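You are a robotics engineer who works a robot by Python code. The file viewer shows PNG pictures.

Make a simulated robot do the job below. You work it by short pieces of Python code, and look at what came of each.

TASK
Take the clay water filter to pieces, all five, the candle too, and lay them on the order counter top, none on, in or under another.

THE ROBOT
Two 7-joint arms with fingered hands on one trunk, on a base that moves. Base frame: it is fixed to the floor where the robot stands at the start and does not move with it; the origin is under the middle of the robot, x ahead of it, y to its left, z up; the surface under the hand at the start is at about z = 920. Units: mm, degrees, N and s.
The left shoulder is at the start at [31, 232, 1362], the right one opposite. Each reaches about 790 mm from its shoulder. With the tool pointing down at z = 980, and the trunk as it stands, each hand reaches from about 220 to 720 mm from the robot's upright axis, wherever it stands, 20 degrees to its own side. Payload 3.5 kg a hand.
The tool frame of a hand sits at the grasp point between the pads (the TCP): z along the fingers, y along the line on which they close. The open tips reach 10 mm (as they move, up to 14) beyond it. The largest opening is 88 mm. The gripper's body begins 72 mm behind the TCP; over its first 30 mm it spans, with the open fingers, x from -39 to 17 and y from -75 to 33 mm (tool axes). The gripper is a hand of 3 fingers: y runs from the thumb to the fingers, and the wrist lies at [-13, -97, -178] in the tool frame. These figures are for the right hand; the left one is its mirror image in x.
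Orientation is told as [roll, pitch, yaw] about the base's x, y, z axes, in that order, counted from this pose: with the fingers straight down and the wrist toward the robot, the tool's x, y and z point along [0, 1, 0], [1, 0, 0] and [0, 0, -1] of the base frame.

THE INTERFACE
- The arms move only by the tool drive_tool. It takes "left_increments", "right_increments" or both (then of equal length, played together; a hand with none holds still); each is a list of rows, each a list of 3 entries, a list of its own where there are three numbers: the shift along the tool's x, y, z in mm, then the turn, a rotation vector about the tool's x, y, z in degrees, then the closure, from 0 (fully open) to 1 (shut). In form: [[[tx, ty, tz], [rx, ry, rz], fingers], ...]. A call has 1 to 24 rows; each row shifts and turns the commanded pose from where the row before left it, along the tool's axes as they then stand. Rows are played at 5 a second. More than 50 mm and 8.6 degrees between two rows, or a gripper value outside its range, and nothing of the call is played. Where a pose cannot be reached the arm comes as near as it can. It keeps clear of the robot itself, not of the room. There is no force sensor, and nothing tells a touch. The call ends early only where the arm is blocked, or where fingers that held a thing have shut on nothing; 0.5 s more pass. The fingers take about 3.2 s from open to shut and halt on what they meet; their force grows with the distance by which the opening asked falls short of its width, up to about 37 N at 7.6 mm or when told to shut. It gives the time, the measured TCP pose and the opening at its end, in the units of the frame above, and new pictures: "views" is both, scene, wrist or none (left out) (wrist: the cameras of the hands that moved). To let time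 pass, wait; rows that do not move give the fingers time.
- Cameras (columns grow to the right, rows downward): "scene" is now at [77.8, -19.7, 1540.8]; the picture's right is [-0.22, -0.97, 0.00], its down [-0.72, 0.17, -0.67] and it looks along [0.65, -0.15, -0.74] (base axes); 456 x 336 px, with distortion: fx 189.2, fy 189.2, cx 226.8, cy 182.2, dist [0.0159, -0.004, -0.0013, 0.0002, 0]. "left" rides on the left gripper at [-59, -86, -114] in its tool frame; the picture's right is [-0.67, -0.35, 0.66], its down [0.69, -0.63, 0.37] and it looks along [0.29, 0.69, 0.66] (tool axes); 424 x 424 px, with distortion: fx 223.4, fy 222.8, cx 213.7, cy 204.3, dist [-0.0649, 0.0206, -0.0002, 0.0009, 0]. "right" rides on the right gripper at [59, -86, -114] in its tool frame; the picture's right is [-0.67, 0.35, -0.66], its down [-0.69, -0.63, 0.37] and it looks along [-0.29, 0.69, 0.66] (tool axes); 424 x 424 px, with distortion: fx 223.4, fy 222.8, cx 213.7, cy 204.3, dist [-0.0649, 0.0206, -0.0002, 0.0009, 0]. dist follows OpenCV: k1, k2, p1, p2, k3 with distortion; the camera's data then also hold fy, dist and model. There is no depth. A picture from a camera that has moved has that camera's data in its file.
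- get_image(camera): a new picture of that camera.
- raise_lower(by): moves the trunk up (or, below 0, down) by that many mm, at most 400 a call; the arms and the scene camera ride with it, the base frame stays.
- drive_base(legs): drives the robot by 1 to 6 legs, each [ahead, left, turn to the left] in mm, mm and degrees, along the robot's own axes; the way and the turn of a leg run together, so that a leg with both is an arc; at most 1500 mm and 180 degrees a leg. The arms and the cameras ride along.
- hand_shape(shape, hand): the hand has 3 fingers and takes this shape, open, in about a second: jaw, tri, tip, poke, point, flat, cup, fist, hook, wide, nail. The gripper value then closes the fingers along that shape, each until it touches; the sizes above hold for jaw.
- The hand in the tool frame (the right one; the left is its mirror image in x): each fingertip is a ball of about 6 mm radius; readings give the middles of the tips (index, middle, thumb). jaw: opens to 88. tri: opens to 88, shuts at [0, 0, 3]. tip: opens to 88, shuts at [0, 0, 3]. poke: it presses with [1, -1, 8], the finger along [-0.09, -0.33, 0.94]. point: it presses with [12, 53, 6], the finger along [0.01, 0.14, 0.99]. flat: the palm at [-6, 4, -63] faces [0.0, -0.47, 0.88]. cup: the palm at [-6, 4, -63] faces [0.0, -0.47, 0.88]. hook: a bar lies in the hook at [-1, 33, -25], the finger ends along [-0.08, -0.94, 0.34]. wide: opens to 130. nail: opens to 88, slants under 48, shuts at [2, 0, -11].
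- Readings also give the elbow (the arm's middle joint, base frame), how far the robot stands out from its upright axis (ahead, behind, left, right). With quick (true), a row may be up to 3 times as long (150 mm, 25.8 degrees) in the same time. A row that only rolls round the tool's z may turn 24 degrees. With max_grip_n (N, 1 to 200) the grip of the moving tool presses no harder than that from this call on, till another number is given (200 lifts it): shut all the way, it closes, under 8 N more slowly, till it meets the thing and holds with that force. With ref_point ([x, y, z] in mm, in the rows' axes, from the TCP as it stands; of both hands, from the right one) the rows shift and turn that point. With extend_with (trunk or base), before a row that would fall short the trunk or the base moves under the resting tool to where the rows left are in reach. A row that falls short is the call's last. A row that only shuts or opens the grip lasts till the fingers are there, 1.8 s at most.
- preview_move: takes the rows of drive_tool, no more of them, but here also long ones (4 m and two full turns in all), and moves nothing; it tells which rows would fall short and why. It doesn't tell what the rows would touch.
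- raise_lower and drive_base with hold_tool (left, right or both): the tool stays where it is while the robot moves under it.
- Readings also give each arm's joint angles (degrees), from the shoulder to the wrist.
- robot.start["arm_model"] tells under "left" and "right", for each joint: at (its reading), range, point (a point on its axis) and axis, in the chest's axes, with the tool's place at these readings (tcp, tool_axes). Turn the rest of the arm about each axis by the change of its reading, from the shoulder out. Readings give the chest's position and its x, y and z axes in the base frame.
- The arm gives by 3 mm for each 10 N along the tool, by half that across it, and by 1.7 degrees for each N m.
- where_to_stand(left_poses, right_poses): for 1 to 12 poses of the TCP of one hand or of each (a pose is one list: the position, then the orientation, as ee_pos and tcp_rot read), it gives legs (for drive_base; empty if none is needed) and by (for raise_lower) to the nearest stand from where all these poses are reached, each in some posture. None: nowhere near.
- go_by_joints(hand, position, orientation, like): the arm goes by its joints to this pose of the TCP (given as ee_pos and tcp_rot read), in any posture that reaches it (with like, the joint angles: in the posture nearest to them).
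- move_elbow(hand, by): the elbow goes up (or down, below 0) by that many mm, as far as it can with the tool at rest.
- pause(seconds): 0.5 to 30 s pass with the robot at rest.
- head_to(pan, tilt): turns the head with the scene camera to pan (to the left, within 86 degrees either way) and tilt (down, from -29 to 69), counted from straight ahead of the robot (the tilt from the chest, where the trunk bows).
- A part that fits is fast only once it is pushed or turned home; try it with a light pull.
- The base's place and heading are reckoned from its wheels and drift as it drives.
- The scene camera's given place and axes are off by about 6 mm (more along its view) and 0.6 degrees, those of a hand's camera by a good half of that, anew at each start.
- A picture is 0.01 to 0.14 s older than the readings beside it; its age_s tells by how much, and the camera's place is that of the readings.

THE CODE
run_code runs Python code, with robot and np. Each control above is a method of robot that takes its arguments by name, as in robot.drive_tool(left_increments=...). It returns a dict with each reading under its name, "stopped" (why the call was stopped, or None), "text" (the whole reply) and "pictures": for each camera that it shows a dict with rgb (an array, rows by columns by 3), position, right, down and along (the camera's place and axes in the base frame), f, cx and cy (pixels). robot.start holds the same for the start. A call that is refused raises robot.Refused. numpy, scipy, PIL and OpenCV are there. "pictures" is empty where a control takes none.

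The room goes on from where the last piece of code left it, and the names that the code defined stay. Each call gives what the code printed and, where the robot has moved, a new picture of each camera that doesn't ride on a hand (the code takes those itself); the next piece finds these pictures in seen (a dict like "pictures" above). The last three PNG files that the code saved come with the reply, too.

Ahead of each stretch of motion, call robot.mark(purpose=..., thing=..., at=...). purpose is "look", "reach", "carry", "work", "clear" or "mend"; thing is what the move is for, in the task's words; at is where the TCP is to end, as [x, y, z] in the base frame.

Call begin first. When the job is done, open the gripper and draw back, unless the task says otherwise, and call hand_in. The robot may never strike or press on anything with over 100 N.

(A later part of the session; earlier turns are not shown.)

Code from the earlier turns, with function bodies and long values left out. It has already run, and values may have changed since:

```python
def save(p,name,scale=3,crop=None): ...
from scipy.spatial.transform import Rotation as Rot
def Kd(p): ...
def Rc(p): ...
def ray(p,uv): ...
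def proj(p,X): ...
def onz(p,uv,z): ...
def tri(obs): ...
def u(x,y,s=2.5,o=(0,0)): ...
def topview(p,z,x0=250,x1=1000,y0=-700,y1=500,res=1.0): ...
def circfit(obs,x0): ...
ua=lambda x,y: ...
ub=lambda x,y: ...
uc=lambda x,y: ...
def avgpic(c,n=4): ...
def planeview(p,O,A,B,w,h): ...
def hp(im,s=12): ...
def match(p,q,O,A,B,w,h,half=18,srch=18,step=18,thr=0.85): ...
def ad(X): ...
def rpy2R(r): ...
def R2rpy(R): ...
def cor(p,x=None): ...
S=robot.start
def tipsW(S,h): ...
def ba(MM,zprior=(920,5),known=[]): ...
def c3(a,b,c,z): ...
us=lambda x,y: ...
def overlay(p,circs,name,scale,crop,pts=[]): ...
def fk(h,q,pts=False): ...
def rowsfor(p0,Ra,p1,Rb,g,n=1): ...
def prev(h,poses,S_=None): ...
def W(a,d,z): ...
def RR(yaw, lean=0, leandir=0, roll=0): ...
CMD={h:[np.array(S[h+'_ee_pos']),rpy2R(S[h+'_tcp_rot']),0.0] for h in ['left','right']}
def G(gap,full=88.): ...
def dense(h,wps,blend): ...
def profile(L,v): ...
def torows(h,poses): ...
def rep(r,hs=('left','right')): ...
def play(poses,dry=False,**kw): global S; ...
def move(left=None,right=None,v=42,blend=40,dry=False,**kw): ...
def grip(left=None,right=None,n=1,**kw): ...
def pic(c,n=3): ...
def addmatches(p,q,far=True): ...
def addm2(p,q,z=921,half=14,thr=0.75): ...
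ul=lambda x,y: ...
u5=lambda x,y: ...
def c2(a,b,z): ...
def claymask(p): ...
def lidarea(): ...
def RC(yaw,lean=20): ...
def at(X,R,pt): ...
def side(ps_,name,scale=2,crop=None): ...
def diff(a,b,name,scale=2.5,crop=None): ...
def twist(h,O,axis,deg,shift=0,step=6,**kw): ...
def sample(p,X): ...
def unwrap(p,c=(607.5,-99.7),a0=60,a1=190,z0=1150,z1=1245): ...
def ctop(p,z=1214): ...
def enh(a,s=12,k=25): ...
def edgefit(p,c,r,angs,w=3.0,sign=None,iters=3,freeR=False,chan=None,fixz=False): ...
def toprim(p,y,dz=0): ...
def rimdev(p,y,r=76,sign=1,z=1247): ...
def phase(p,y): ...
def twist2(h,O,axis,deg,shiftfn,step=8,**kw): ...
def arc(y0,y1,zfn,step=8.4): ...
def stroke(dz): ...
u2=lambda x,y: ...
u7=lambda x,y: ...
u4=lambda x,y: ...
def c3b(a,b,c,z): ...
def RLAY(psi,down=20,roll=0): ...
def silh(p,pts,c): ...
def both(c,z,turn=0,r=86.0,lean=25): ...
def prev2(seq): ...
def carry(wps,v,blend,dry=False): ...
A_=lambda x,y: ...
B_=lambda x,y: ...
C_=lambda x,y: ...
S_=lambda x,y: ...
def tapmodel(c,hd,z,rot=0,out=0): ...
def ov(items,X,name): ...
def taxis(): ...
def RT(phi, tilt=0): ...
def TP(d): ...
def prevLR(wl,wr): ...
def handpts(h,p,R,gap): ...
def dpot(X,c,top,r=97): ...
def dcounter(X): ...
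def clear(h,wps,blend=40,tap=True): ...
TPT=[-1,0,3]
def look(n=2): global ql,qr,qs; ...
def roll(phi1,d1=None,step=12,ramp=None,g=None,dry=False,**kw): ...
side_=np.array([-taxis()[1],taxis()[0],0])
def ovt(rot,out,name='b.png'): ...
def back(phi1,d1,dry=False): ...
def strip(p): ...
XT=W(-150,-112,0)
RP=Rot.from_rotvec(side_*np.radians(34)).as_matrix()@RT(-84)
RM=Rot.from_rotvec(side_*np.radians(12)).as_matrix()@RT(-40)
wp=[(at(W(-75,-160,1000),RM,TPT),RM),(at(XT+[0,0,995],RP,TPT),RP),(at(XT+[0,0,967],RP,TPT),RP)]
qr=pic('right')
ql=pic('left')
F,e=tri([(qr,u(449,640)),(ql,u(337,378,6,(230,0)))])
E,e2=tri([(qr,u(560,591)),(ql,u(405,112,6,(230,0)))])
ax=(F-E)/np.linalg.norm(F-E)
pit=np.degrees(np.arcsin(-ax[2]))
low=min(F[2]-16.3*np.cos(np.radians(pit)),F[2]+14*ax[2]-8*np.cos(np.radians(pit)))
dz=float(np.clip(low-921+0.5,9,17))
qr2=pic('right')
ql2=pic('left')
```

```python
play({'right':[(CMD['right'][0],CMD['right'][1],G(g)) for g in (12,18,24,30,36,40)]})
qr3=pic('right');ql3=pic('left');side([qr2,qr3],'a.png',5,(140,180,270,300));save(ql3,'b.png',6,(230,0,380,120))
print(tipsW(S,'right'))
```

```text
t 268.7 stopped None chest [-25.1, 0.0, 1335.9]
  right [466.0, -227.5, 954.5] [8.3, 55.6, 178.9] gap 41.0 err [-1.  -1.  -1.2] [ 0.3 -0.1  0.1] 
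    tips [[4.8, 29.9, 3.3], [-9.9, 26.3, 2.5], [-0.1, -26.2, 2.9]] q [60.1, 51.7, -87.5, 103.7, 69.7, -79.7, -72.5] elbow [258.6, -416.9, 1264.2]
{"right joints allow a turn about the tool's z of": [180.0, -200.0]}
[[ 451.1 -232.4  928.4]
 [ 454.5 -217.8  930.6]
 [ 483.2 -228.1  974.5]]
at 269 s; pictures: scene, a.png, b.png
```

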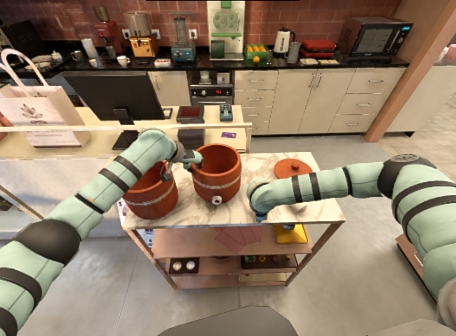

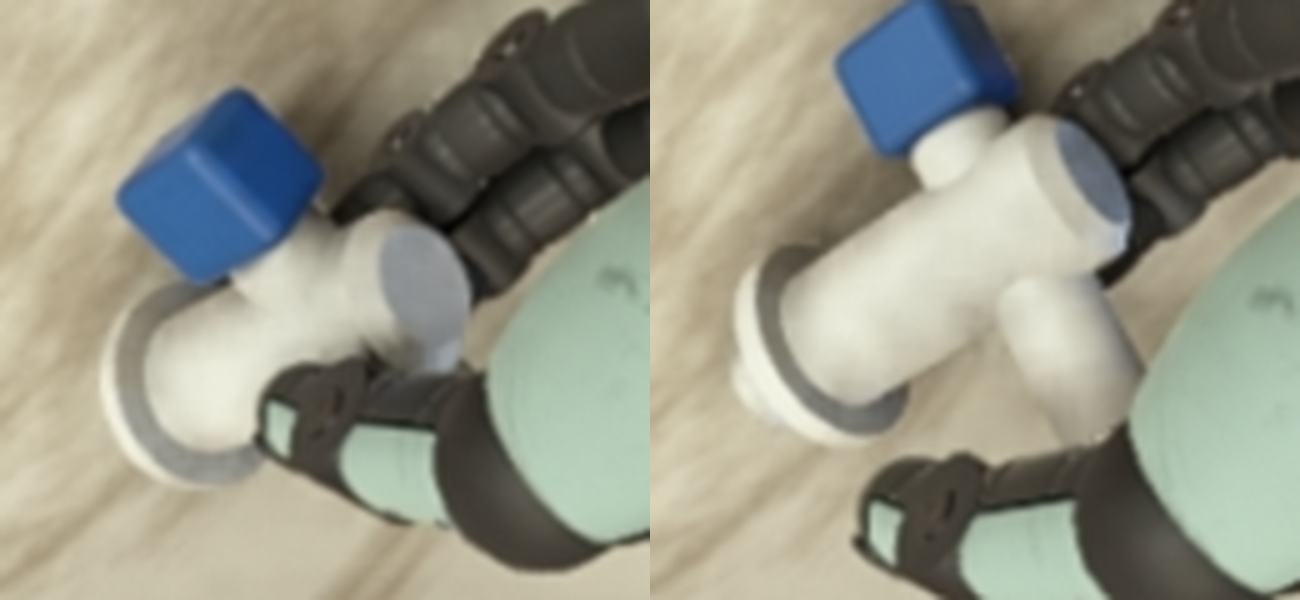

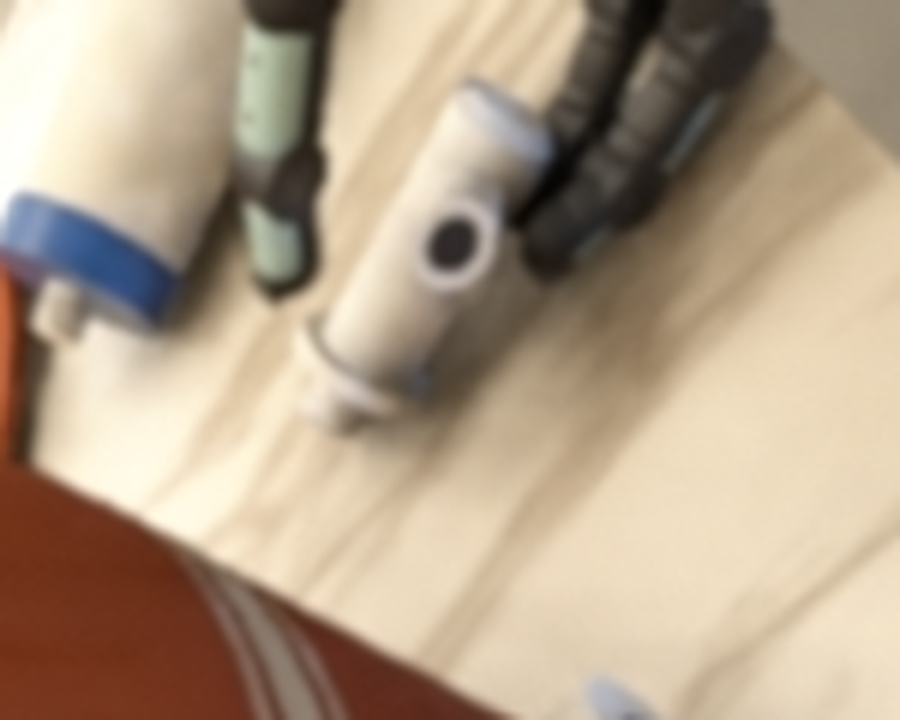

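```python
robot.mark(purpose='clear',thing='tap of the clay water filter',at=[400,-240,1080])
p,R,_=CMD['right'];T0=p+R@[-2,27,3];poses=[]
for t in profile(30,6):
    gap=40+20*t;Rb=Rot.from_rotvec(side_*np.radians(16*t)).as_matrix()@R
    poses.append((at(T0-taxis()*28*t+[0,0,1.0*t],Rb,[-2,gap/2+7,3]),Rb,G(gap)))
play({'right':poses})
qr4=pic('right');ql4=pic('left');save(qr4,'a.png',2.5);save(ql4,'b.png',6,(230,0,380,120))
```

```text
t 271.2 stopped None chest [-24.9, -0.1, 1335.9]
  right [452.0, -223.3, 957.3] [5.0, 39.9, 176.3] gap 60.2 err [-1.2 -0.6 -1.3] [-0.  -0.2 -0.1] 
    tips [[5.3, 37.7, 3.1], [-9.0, 36.0, 3.4], [-0.1, -36.8, 3.4]] q [63.8, 51.1, -86.3, 97.6, 93.3, -81.8, -85.4] elbow [269.8, -406.8, 1278.3]
{"right joints allow a turn about the tool's z of": [170.0, -190.0]}
at 271 s; pictures: scene, a.png, b.png
```

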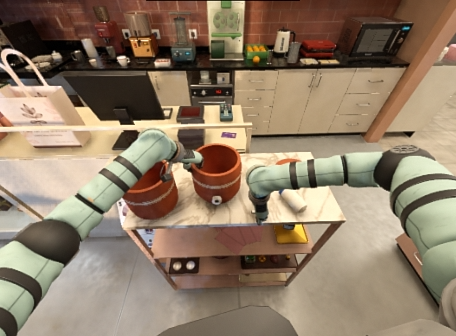

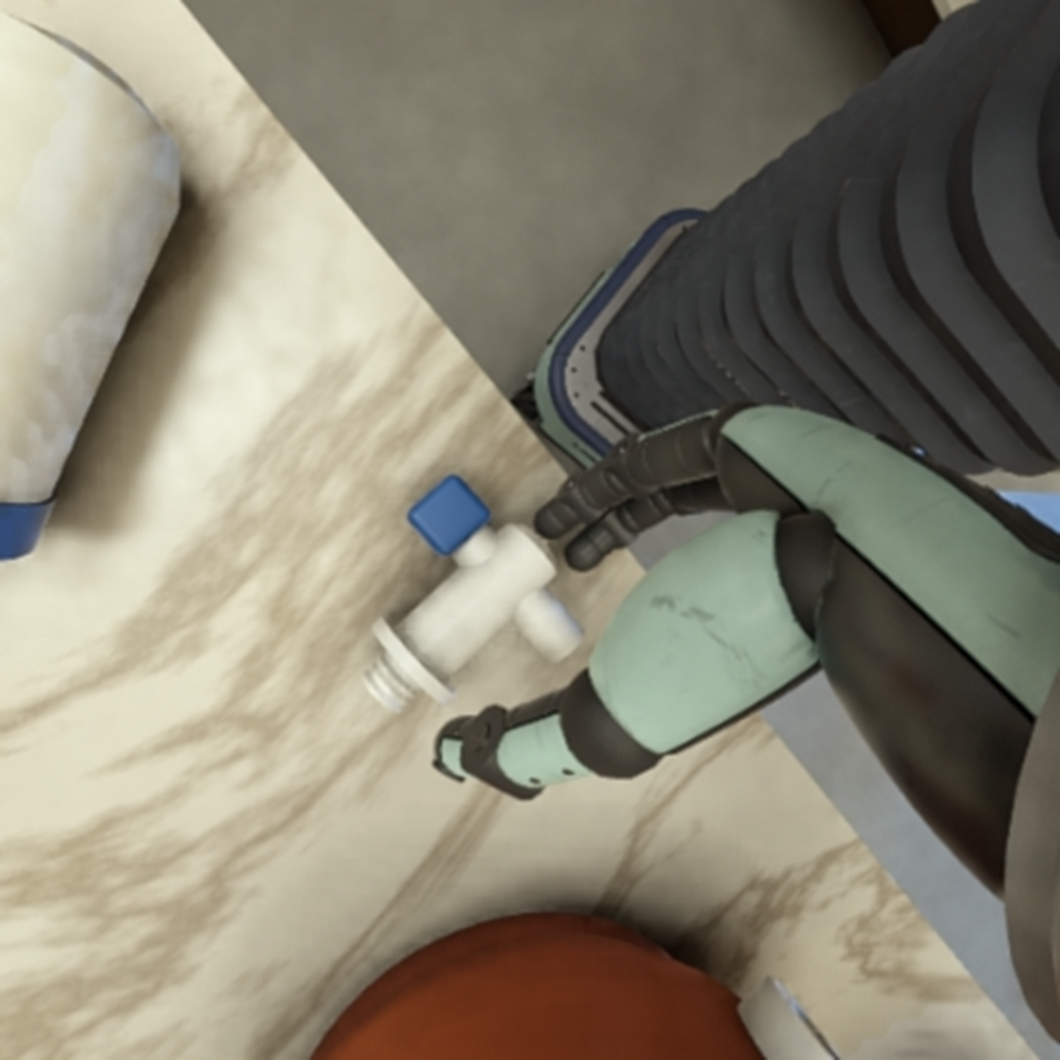

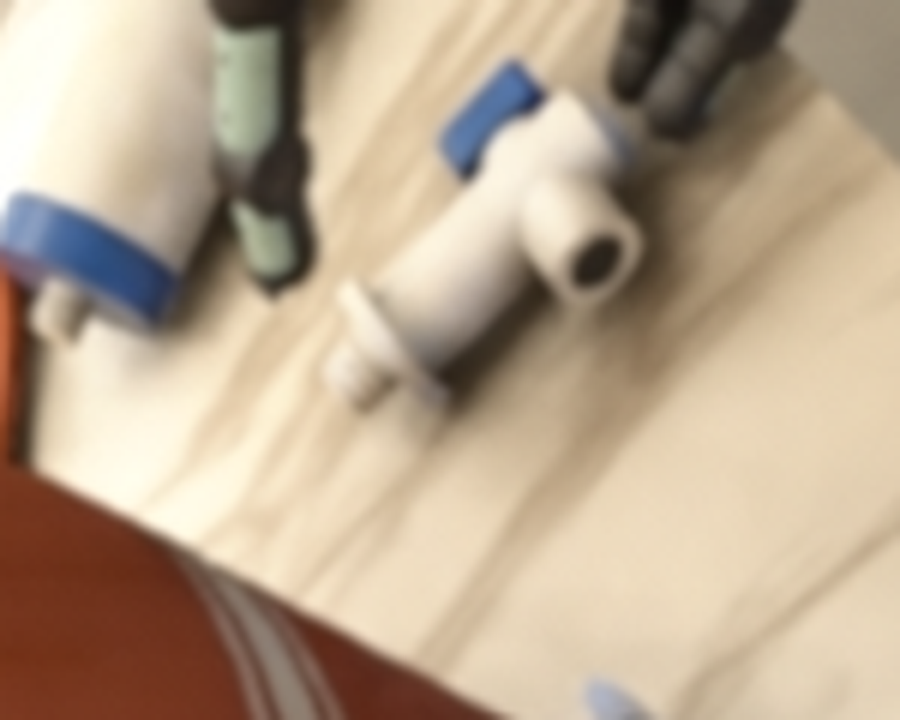

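```python
robot.mark(purpose='clear',thing='lower pot of the clay water filter',at=[470,110,1270])
grip(left=G(40),max_grip_n=200)
wl=[(CMD['left'][0]+[0,-3,85],None),([470,110,1270],None,0.0)]
wr=[(CMD['right'][0]+[-15,3,70],None),([350,-340,1180],None,0.0)]
clear('left',wl,tap=False);clear('right',wr,tap=False);move(left=wl,right=wr,dry=True)
move(left=wl,right=wr,v=36)
fs=pic('scene',4);fl=pic('left');fr=pic('right')
save(fs,'a.png',4,(80,110,370,260));save(fl,'b.png',2.5);save(fr,'c.png',2.5)
```

```text
t 272.7 stopped None chest [-23.3, -0.1, 1335.5]
  left [586.5, -15.7, 1072.0] [19.9, 0.1, -78.2] gap 39.6 err [-0.5 -1.1 -0.5] [ 0.1  0.1 -0.2] 
    tips [[-5.4, 25.2, 3.0], [9.4, 25.9, 2.7], [0.3, -26.9, 1.4]] q [60.0, 16.9, -42.1, 65.9, 77.2, -70.0, -21.5] elbow [300.3, 256.2, 1211.9]
{"left joints allow a turn about the tool's z of": [40.0, -100.0]}
left 292 {'up': (38, 6, 0.0), 'low': (8, 1, 0.09), 'cnt': (140, 0, 0.0)}
right 284 {'up': (252, 10, 0.0), 'low': (70, 2, 0.0), 'cnt': (5, 1, 0.0)}
9 every row is in reach
left fingertips at the last pose, as now bent (base frame): [[471.0, 85.0, 1265.0], [484.0, 87.0, 1270.0], [465.0, 137.0, 1268.0]]
right fingertips at the last pose, as now bent (base frame): [[322.0, -344.0, 1153.0], [324.0, -330.0, 1153.0], [379.0, -343.0, 1200.0]]
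t 275.8 stopped None chest [-25.8, -0.0, 1335.4]
  left [468.0, 110.3, 1269.2] [19.9, 0.1, -78.2] gap 82.6 err [-2.   0.3 -0.8] [ 0.1  0.1 -0.2] 
    tips [[-5.1, 47.5, 1.8], [8.1, 48.7, 3.7], [-0.1, -49.7, 0.5]] q [62.9, 49.8, -31.3, 110.1, 108.4, -96.5, 8.9] elbow [273.8, 406.6, 1295.1]
  right [348.4, -340.6, 1179.2] [5.0, 39.9, 176.3] gap 82.3 err [-1.6 -0.6 -0.8] [-0.  -0.2 -0.1] 
    tips [[4.9, 48.5, 1.5], [-10.0, 50.3, 3.2], [-0.4, -51.4, 0.7]] q [80.5, 96.7, -78.7, 132.8, 124.7, -96.4, -90.7] elbow [113.8, -515.2, 1429.3]
{"left joints allow a turn about the tool's z of": [80.0, -100.0], "right joints allow a turn about the tool's z of": [120.0, -60.0]}
at 276 s; pictures: scene, a.png, b.png, c.png
```

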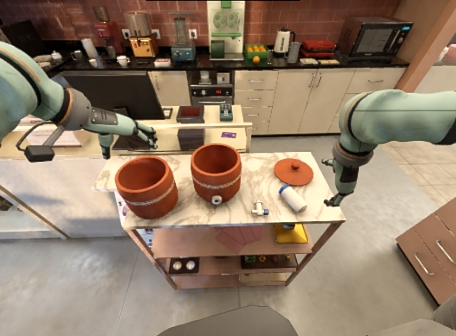

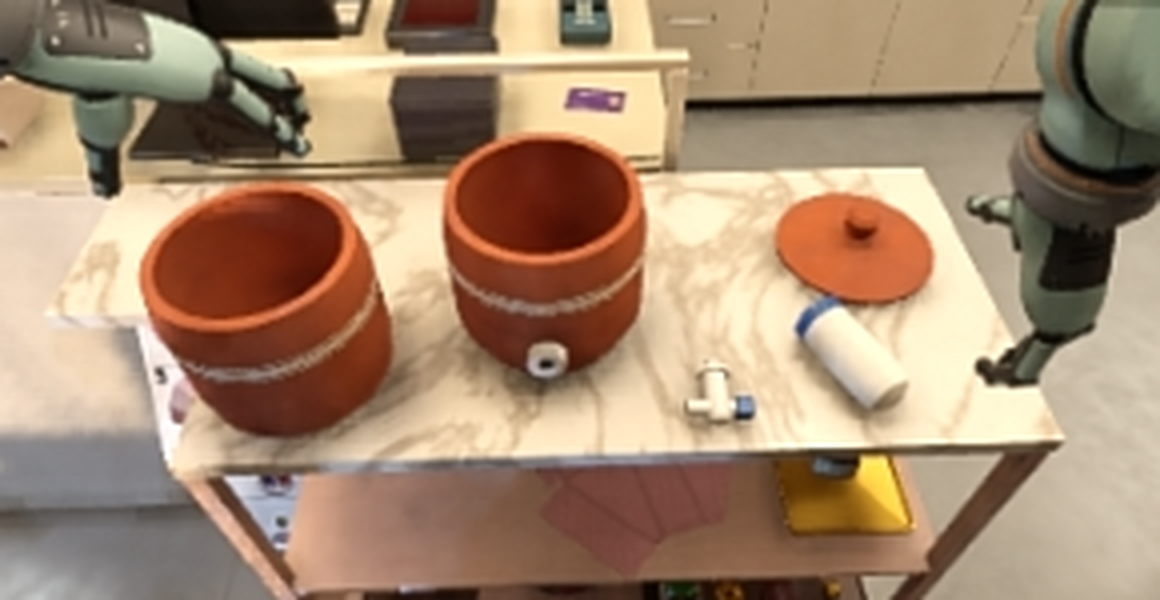

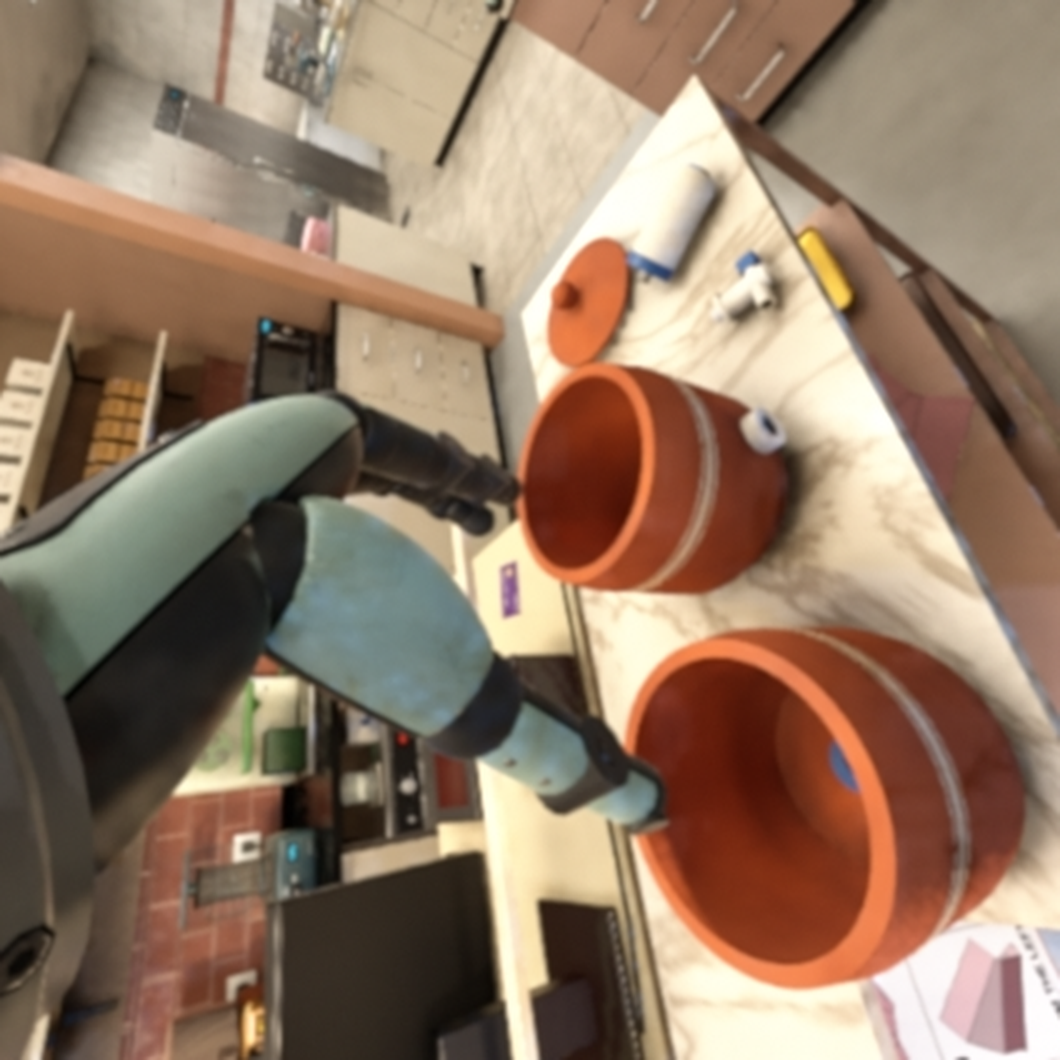

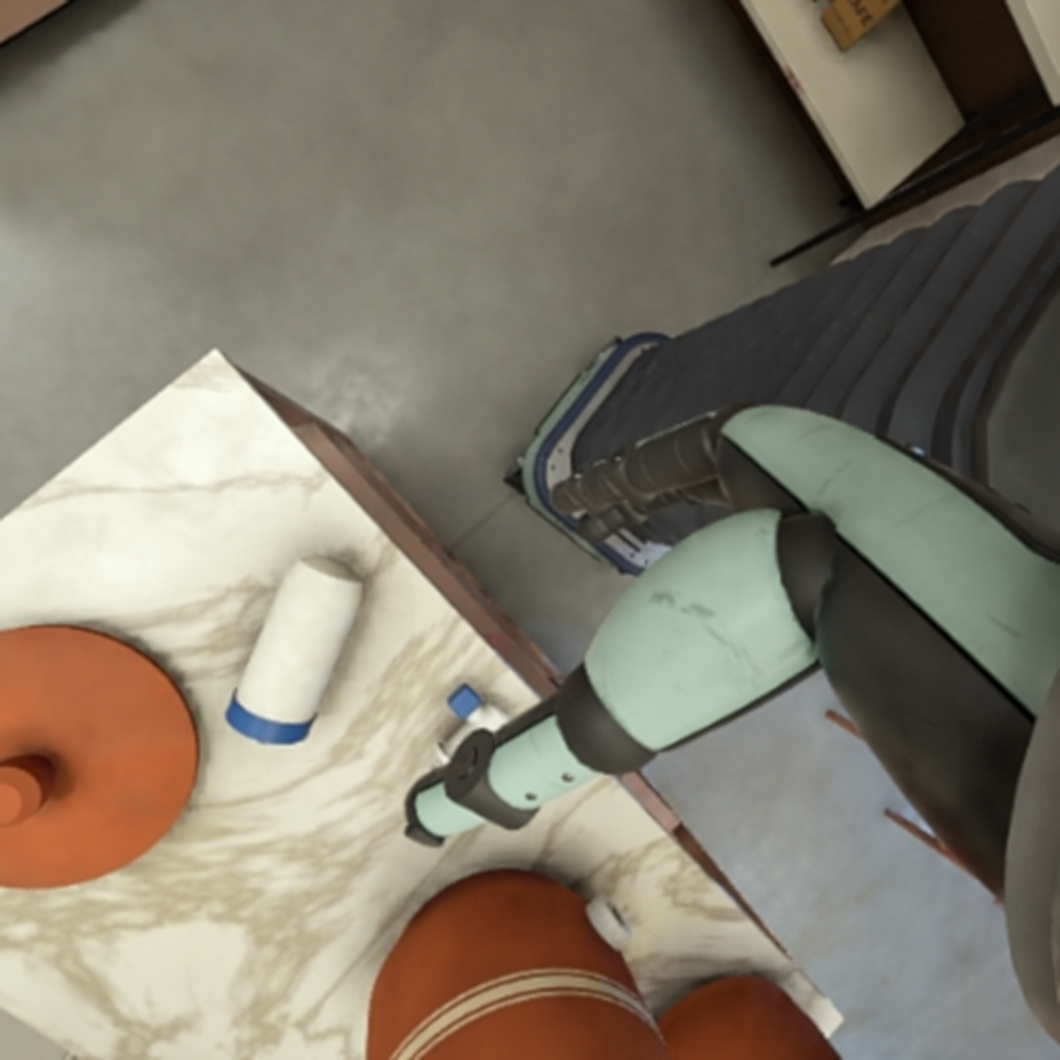

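Request:
hand_in()

```text
Handed in.
```

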